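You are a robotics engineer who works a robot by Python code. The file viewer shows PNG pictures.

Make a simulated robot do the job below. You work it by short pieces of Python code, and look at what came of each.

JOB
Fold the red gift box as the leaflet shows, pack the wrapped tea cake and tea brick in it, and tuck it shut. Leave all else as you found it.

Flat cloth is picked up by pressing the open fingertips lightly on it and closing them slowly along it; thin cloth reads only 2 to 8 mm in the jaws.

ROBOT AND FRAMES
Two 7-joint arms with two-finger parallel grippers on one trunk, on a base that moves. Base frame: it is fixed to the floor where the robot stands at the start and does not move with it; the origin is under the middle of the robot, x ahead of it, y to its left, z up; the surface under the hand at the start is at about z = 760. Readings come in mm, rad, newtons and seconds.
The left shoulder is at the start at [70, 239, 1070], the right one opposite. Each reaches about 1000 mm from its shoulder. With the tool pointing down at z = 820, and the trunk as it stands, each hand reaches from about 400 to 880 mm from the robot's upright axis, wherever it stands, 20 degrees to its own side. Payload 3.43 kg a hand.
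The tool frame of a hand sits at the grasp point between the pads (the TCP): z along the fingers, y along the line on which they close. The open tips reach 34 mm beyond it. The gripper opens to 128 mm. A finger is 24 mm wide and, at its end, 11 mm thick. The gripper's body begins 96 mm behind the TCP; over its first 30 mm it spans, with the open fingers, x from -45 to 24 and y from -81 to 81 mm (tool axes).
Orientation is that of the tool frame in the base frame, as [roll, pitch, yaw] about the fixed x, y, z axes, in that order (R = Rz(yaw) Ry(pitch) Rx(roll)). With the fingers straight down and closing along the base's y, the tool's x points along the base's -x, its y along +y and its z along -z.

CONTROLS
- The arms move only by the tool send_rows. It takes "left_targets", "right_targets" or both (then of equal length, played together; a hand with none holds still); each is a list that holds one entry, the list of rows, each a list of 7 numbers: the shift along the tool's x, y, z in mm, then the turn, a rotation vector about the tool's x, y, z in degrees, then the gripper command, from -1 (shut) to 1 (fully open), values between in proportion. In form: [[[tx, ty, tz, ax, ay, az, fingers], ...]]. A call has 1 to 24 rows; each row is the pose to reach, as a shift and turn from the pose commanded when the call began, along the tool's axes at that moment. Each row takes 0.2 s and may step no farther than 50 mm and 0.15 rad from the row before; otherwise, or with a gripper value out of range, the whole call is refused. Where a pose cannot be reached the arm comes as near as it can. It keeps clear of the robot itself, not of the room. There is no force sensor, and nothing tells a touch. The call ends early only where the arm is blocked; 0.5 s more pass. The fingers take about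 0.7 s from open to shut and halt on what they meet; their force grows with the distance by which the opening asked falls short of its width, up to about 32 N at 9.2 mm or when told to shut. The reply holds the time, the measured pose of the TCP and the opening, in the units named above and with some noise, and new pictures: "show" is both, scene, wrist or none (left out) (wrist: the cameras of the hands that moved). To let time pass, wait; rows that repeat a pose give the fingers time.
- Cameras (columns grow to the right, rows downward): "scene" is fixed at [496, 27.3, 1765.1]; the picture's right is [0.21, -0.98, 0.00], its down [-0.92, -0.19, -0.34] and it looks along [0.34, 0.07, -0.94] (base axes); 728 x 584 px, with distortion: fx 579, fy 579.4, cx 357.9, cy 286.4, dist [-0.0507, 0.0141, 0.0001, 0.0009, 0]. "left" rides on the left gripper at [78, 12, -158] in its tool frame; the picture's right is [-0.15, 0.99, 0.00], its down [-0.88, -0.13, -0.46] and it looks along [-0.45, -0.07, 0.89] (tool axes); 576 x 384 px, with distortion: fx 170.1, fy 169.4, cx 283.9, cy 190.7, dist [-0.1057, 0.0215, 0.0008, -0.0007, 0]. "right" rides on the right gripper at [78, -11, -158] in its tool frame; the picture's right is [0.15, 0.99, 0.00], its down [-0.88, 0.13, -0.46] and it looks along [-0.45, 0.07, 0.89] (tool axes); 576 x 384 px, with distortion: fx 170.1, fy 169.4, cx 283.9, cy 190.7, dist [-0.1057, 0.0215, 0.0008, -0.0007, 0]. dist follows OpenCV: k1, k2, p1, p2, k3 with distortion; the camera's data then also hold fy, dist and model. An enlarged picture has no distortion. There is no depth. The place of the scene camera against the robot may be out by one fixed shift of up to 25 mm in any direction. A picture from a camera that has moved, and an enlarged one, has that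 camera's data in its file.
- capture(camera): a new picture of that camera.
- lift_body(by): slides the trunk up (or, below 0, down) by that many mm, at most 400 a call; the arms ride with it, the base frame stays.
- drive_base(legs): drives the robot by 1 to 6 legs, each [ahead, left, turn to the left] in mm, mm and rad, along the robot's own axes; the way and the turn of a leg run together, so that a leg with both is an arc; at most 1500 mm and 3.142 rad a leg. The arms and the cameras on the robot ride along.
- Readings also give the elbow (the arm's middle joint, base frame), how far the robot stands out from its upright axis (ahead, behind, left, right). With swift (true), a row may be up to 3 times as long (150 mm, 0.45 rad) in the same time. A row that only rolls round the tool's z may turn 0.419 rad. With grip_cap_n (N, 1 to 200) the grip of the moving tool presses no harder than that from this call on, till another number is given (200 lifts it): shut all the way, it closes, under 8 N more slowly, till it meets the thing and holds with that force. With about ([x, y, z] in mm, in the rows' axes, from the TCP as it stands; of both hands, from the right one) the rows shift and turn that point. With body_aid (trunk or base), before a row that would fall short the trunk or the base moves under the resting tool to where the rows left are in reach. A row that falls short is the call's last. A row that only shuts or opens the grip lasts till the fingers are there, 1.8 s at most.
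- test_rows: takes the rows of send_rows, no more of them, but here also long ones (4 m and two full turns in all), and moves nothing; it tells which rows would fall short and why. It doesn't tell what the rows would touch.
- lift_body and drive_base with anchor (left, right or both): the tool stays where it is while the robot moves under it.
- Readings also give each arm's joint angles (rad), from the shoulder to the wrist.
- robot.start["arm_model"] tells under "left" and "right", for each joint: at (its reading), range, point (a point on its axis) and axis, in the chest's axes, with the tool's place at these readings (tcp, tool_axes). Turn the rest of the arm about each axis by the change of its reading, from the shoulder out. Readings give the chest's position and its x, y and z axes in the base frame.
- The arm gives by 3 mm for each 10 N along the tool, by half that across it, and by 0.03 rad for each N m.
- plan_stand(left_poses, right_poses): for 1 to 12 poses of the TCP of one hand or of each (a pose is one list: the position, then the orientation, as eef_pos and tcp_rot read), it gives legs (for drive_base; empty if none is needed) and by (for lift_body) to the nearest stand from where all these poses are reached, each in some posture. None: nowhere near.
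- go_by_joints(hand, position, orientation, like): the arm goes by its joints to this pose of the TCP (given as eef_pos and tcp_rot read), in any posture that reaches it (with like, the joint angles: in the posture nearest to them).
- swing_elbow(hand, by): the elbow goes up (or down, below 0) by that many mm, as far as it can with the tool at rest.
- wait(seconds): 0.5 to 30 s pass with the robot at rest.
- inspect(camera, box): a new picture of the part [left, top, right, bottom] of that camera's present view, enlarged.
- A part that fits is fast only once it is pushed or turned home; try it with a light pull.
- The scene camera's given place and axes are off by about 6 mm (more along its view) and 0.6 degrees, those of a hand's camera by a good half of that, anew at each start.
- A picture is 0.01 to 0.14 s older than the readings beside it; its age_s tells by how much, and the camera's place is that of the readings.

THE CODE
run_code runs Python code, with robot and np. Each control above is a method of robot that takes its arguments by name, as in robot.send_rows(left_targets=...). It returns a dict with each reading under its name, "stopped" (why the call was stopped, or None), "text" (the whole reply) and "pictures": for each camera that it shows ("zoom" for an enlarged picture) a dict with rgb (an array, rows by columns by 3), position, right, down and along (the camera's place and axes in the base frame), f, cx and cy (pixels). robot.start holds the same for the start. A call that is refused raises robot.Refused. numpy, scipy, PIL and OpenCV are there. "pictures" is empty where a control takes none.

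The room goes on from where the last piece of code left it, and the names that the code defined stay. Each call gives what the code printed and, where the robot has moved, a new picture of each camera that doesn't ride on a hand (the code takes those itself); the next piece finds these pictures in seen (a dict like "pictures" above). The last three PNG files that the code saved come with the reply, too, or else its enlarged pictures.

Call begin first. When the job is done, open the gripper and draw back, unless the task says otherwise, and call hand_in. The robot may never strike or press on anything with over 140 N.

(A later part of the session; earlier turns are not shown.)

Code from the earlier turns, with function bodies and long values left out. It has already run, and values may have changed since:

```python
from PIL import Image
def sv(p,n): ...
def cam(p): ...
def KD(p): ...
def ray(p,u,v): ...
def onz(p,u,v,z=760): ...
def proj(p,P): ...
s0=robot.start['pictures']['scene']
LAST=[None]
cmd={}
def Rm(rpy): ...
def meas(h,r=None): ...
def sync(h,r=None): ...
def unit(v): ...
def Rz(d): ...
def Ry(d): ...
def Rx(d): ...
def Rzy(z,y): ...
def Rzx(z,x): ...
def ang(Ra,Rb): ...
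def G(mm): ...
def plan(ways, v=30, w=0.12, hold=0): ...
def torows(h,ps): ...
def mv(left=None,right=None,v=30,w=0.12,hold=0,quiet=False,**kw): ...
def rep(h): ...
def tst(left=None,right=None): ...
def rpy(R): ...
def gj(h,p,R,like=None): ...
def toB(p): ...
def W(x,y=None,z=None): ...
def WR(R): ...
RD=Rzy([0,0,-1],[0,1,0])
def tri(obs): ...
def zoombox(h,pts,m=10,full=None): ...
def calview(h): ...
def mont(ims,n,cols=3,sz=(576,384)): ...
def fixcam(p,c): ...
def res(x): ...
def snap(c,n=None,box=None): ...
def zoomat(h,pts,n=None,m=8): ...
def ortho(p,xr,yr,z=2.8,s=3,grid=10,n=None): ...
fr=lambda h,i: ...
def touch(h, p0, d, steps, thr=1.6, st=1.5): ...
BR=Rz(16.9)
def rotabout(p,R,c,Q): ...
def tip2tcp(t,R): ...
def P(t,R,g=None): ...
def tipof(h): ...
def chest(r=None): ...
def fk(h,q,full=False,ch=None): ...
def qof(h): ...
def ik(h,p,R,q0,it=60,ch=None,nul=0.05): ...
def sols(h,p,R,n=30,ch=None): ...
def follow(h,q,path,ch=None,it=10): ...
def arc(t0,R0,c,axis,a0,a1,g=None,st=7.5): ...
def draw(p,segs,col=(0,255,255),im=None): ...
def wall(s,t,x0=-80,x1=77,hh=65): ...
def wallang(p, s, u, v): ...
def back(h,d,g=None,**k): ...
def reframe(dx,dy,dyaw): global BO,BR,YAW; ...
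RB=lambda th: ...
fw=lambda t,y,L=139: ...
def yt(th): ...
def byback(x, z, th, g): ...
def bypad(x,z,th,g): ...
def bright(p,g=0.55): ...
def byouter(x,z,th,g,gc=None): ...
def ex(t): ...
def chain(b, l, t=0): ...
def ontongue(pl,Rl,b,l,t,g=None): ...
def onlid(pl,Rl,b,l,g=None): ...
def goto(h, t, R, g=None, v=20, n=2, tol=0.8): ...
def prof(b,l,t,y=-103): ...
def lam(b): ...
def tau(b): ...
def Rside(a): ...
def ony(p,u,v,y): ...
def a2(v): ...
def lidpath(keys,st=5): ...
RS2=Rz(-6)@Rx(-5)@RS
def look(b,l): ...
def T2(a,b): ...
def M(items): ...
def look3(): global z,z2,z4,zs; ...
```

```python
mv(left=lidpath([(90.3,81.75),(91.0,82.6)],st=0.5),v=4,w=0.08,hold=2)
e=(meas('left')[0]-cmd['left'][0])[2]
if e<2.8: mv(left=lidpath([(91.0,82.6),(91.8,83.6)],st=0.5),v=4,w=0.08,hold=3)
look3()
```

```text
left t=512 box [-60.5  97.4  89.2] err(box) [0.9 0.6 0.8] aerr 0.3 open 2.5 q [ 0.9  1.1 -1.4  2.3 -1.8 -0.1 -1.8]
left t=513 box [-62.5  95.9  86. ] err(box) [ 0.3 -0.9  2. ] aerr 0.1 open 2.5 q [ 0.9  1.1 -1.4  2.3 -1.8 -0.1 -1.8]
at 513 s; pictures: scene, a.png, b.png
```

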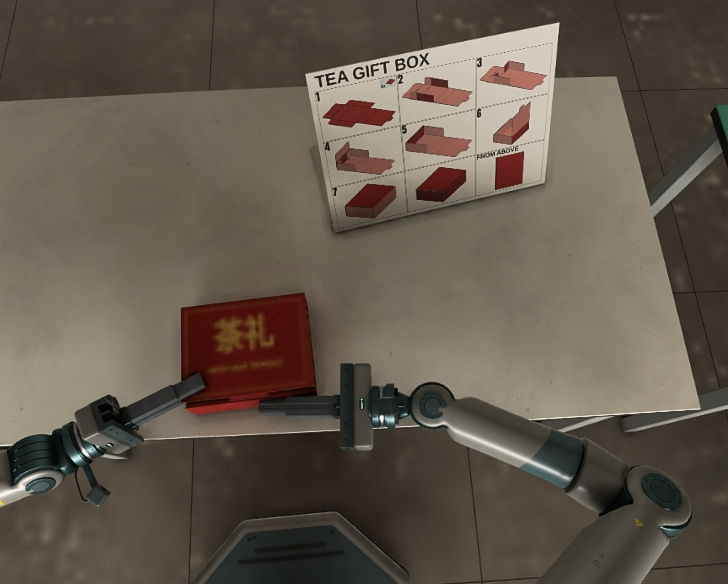

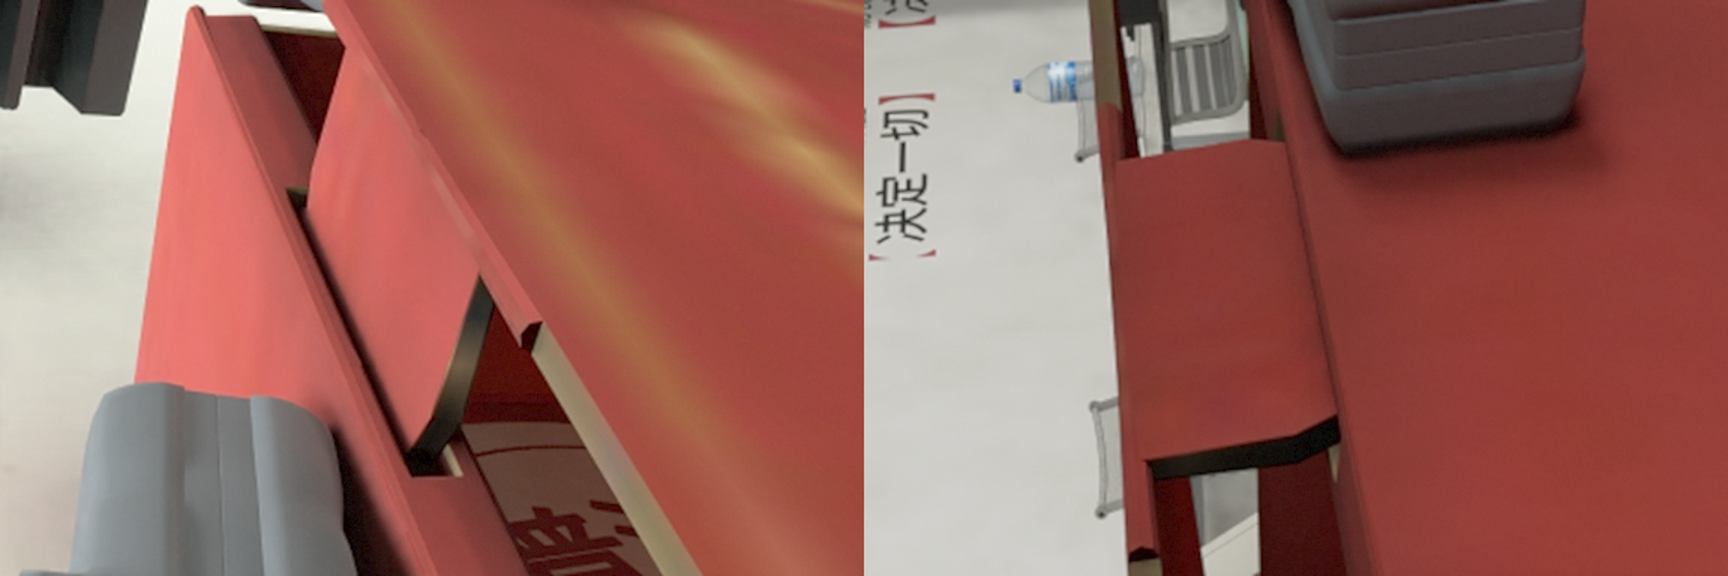

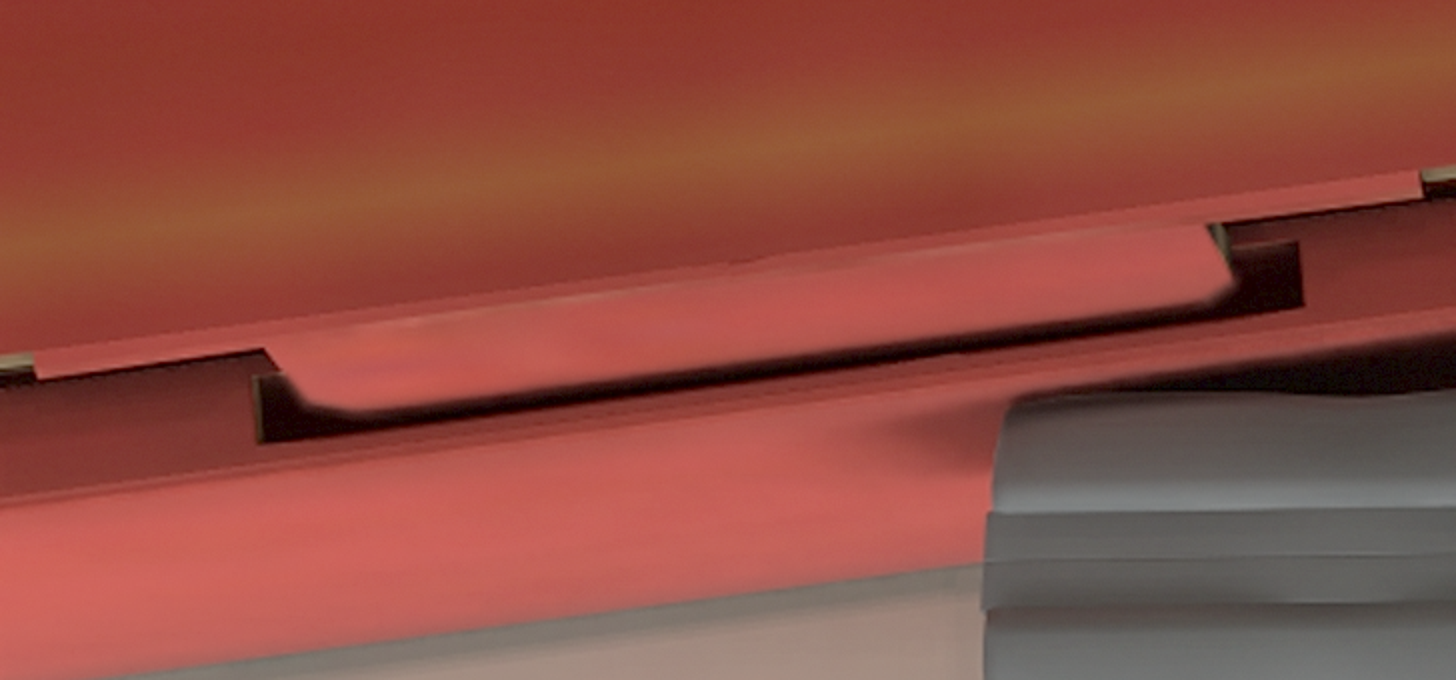

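```python
mv(left=(cmd['left'][0]+np.array([0,0,0.8]),None,G(7)),hold=4)
back('left',60,v=8)
mv(left=(cmd['left'][0]+np.array([0,0,80.]),),v=20)
z=zoomat('right',[(-100,-40,58),(-100,40,58),(-60,40,120),(-60,-40,120)],'a.png',m=4)
zs=snap('scene',None,[218,385,278,410]); Image.fromarray(bright(zs,0.6)[120:460]).save('b.png')
```

```text
left t=516 box [-63.2  95.4  84.8] err(box) [-0.4 -1.4  0. ] aerr 0.1 open 7.7 q [ 0.9  1.1 -1.5  2.3 -1.8 -0.1 -1.8]
left t=518 box [-86.2 152.9  86.5] err(box) [-1.   0.4 -0.1] aerr 0.2 open 7.7 q [ 1.1  1.3 -1.7  2.3 -2.2 -0.3 -1.5]
left t=519 box [-86.5 153.4 167.2] err(box) [-1.3  1.   0.6] aerr 0.2 open 7.7 q [ 1.2  1.3 -1.7  2.4 -2.1 -0.2 -1.3]
at 519 s; pictures: scene, a.png, b.png
```

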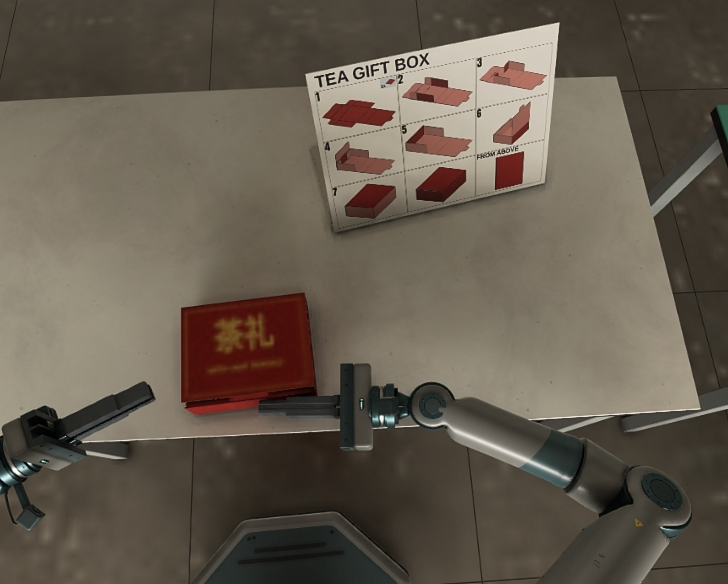

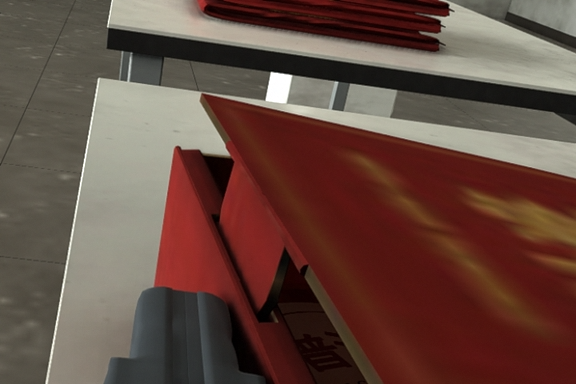

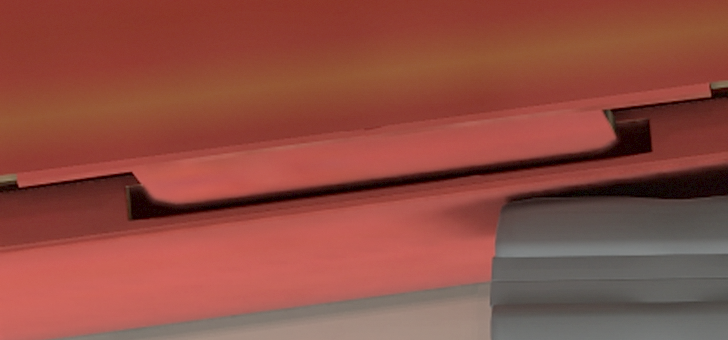

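```python
mv(right=(cmd['right'][0]+BR@np.array([-18,0,0.]),),v=10)
mv(left=(cmd['left'][0]+BR@np.array([20,60,80.]),None,-1),v=30)
RP=Rx(-10)@RD
p,R,_=P((-50,180,200),RP)
gj('left',p,R,like=[1.7,0.7,-1.6,2.0,1.6,-1.5,1.3])
mv(left=P((-62,-5,115),RP,-1),v=30,hold=1); sync('left')
z=zoomat('left',[(-95,-110,60),(-95,110,60),(90,110,70),(90,-110,70)]); ortho(z,(-110,100),(-125,125),z=80,s=3,n='a.png');
```

```text
right t=520 box [-116.1  -48.5   57.7] err(box) [ 2.8 -0.5 -1.1] aerr 0.3 open 0.0 q [ 0.6  1.  -1.1  2.2  2.3 -0.4  1.7]
left t=521 box [-67.3 215.1 245.7] err(box) [-2.1  2.7 -0.9] aerr 0.2 open 0.0 q [ 1.9  1.5 -2.1  2.3 -2.8 -0.3 -0.4]
left t=528 box [-50.5 186.3 234.5] err(box) [0. 0. 0.] aerr 0.0 open 0.0 q [ 1.8  0.8 -1.3  2.1  1.9 -1.7  1.4]
left t=531 box [-59.9   0.9 147.5] err(box) [ 2.1 -0.  -1. ] aerr 0.3 open 0.0 q [ 1.7  0.4 -1.4  2.   1.7 -1.5  1.7]
at 531 s; pictures: scene, a.png
```

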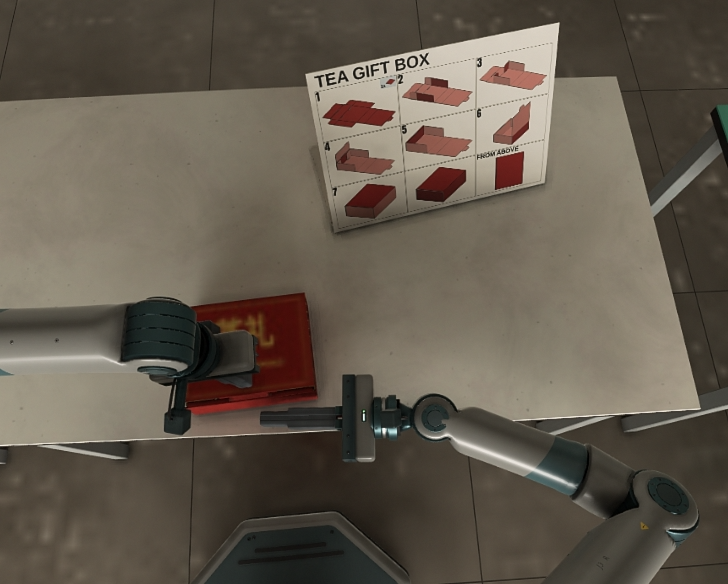

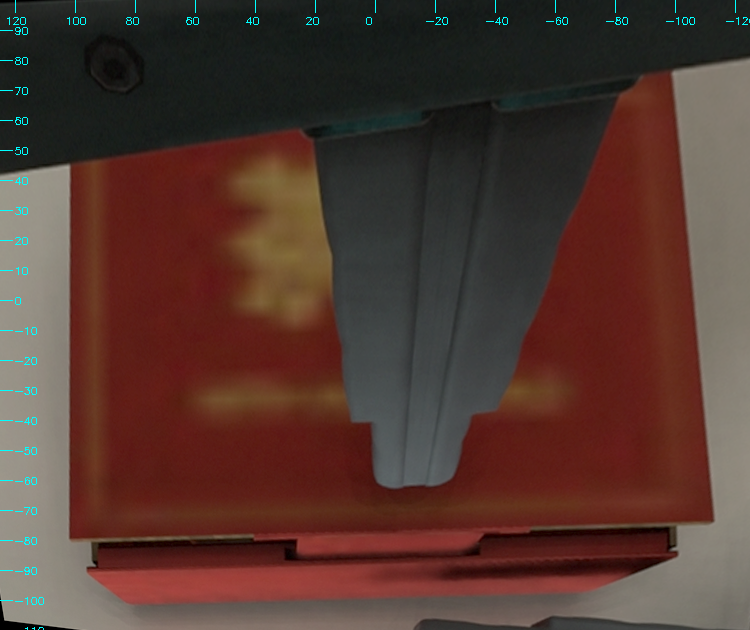

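```python
mv(left=P((-63,-6,94),RP),v=10,hold=1); e0=(meas('left')[0]-cmd['left'][0])[2]
for zt in np.arange(91,68,-2.):
    mv(left=P((-63-(91-zt)*0.12,-6,zt),RP),quiet=True,hold=1); e=(meas('left')[0]-cmd['left'][0])[2]-e0
    print(zt,tipof('left'),'lag %.1f'%e)
    if e>3.2: break
z=zoomat('right',[(-100,-110,50),(-100,110,50),(-60,110,100),(-60,-110,100)],'a.png',m=4)
z=zoomat('left',[(-100,-110,50),(-100,110,50),(-50,110,80),(-50,-110,80)],'b.png',m=4)
```

```text
left t=532 box [-63.4  -1.  126.9] err(box) [-0.4 -0.9 -0.6] aerr 0.2 open 0.0 q [ 1.6  0.4 -1.5  2.   1.7 -1.5  1.7]
91.0 [-64.8  -5.8  90.4] lag 0.0
89.0 [-64.5  -5.5  89.9] lag 1.5
87.0 [-65.1  -5.6  86.9] lag 0.5
85.0 [-65.7  -6.   84.4] lag 0.0
83.0 [-64.5  -5.6  82. ] lag -0.4
81.0 [-64.7  -5.7  81.4] lag 1.0
79.0 [-64.9  -6.   79.1] lag 0.7
77.0 [-66.  -6.  77.] lag 0.6
75.0 [-66.2  -5.6  74.4] lag -0.1
73.0 [-66.2  -5.6  74.1] lag 1.6
71.0 [-65.6  -6.6  73.8] lag 3.4
at 538 s; pictures: scene, a.png, b.png
```

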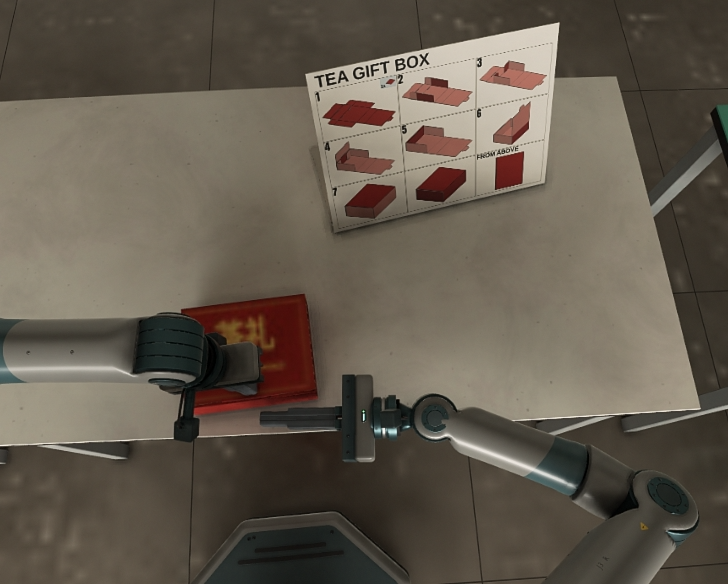

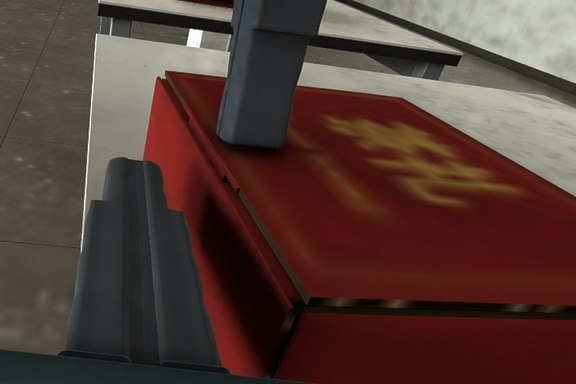

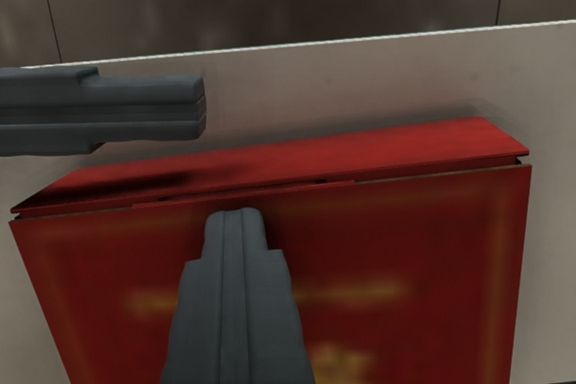

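```python
mv(left=P((-66,-6,130),RP),v=10)
mv(right=(cmd['right'][0]+BR@np.array([-5,-60,0.]),),v=20)
pts=[(-95,-110,0),(-95,110,50),(-60,110,85),(90,-110,85),(90,-110,0)]
bx=zoombox('right',pts,4); a=snap('right',None,bx)
f1=zoomat('right',[(-90,-110,55),(-90,40,55),(-60,40,85),(-60,-110,85)],m=3)
LAST[0]=robot.wait(seconds=25)
b=snap('right',None,bx); f2=zoomat('right',[(-90,-110,55),(-90,40,55),(-60,40,85),(-60,-110,85)],m=3)
mont([bright(x,0.6) for x in(a,b,f1,f2)],'a.png',2)
z=zoomat('left',[(-100,-110,0),(-100,110,0),(-50,110,80),(-50,-110,80)],'b.png',m=4)
```

```text
left t=540 box [-67.4  -2.2 164.6] err(box) [-1.4 -2.1  1.1] aerr 0.1 open 0.0 q [ 1.7  0.4 -1.4  2.   1.7 -1.5  1.7]
right t=542 box [-123.5 -111.1   56.5] err(box) [ 0.5 -3.1 -2.3] aerr 0.3 open 0.0 q [ 0.5  1.1 -0.9  2.2  2.5 -0.5  1.6]
at 567 s; pictures: scene, a.png, b.png
```

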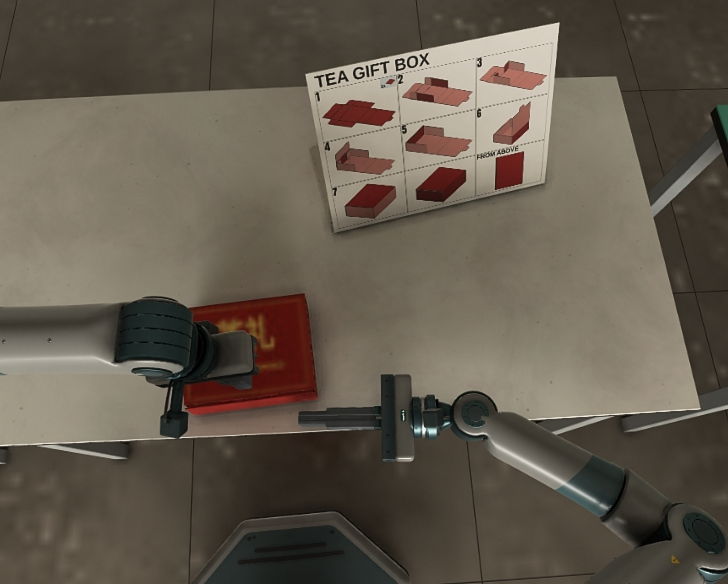

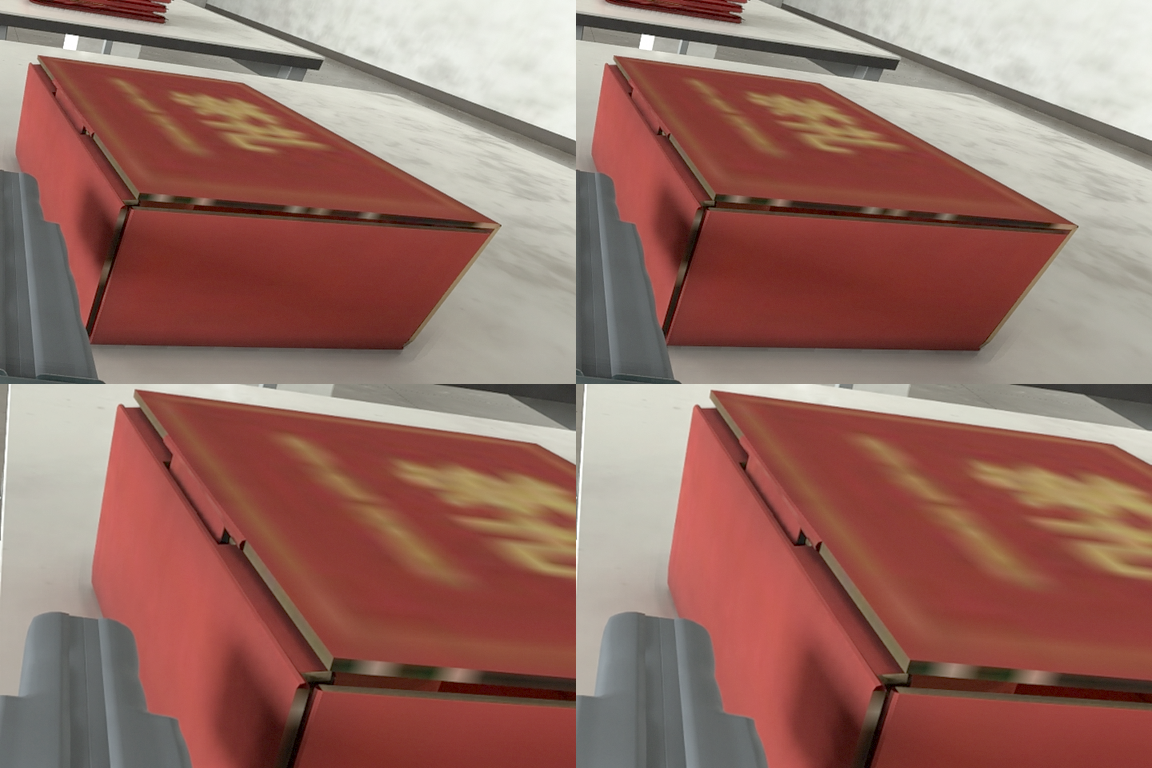

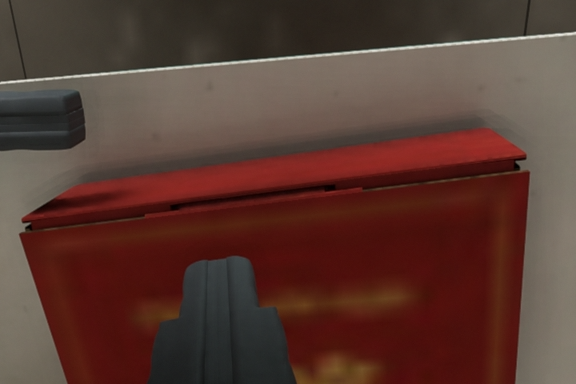

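```python
mv(right=[P((-130,-200,110),RS2),P((-170,-300,170),Rx(60)@Rz(-96)@RD,1)],v=30,w=0.14)
mv(left=[P((-30,120,140),Rx(-20)@Rz(-45)@RD),P((0,170,110),Rx(-50)@Rz(-90)@RD,1)],v=30,w=0.14,hold=1)
z=zoomat('left',[(-95,110,0),(90,110,0),(-95,-100,75),(90,-100,75),(90,110,75),(-95,110,75)],m=5); Image.fromarray(bright(z,0.6)).resize((1152,768)).save('a.png')
mv(left=P((-150,330,200),Rx(-30)@Rz(-60)@RD,1),v=30,w=0.14,hold=3)
snap('scene','b.png',[160,275,340,430])
s=snap('scene'); d=np.abs(s['rgb'].astype(int)-s0['rgb'].astype(int))[20:180,310:560].mean(); print('leaflet area diff',d, LAST[0]['left_opening'],LAST[0]['right_opening'])
```

```text
right t=569 box [-169.4 -330.5  184.4] err(box) [ 0.6 -1.  -2.6] aerr 0.2 open 127.8 q [-0.4  1.4  0.5  2.1  2.4 -1.3  2.1]
left t=572 box [ -2.  195.9 130.3] err(box) [-2.  -0.2 -1.6] aerr 0.3 open 127.4 q [ 1.1  1.  -1.1  2.   2.  -1.1 -0.8]
left t=575 box [-151.9  345.8  229.5] err(box) [-1.9 -1.2  0.1] aerr 0.2 open 127.4 q [ 1.4  1.4 -0.9  2.2  2.2 -1.5 -0.2]
leaflet area diff 16.27805 127.4 127.8
at 575 s; pictures: scene, a.png, b.png
```

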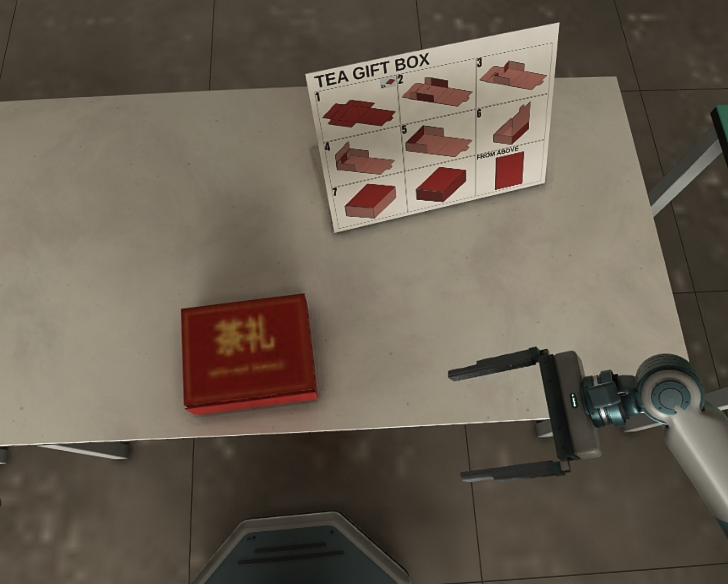

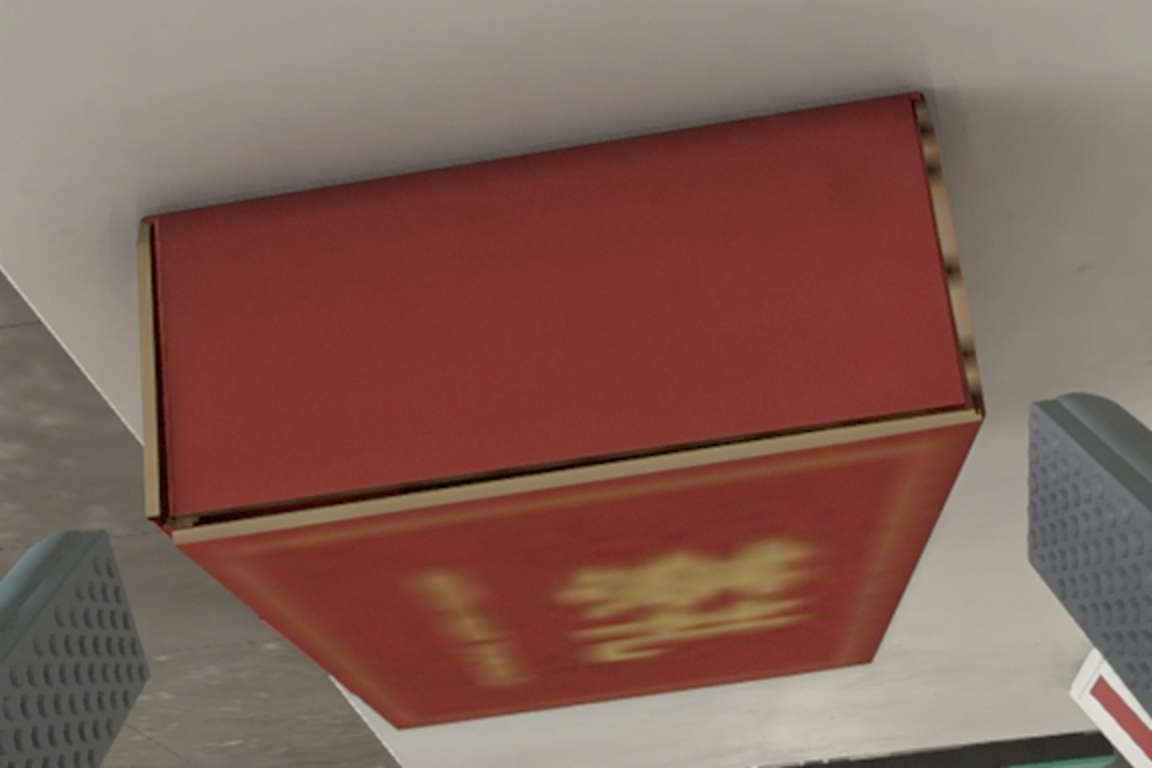

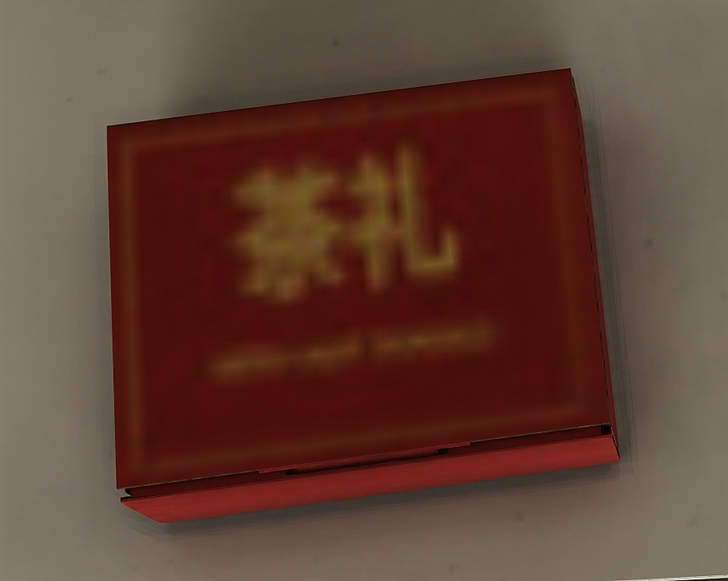

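Request:
hand_in()

```text
Handed in.
```

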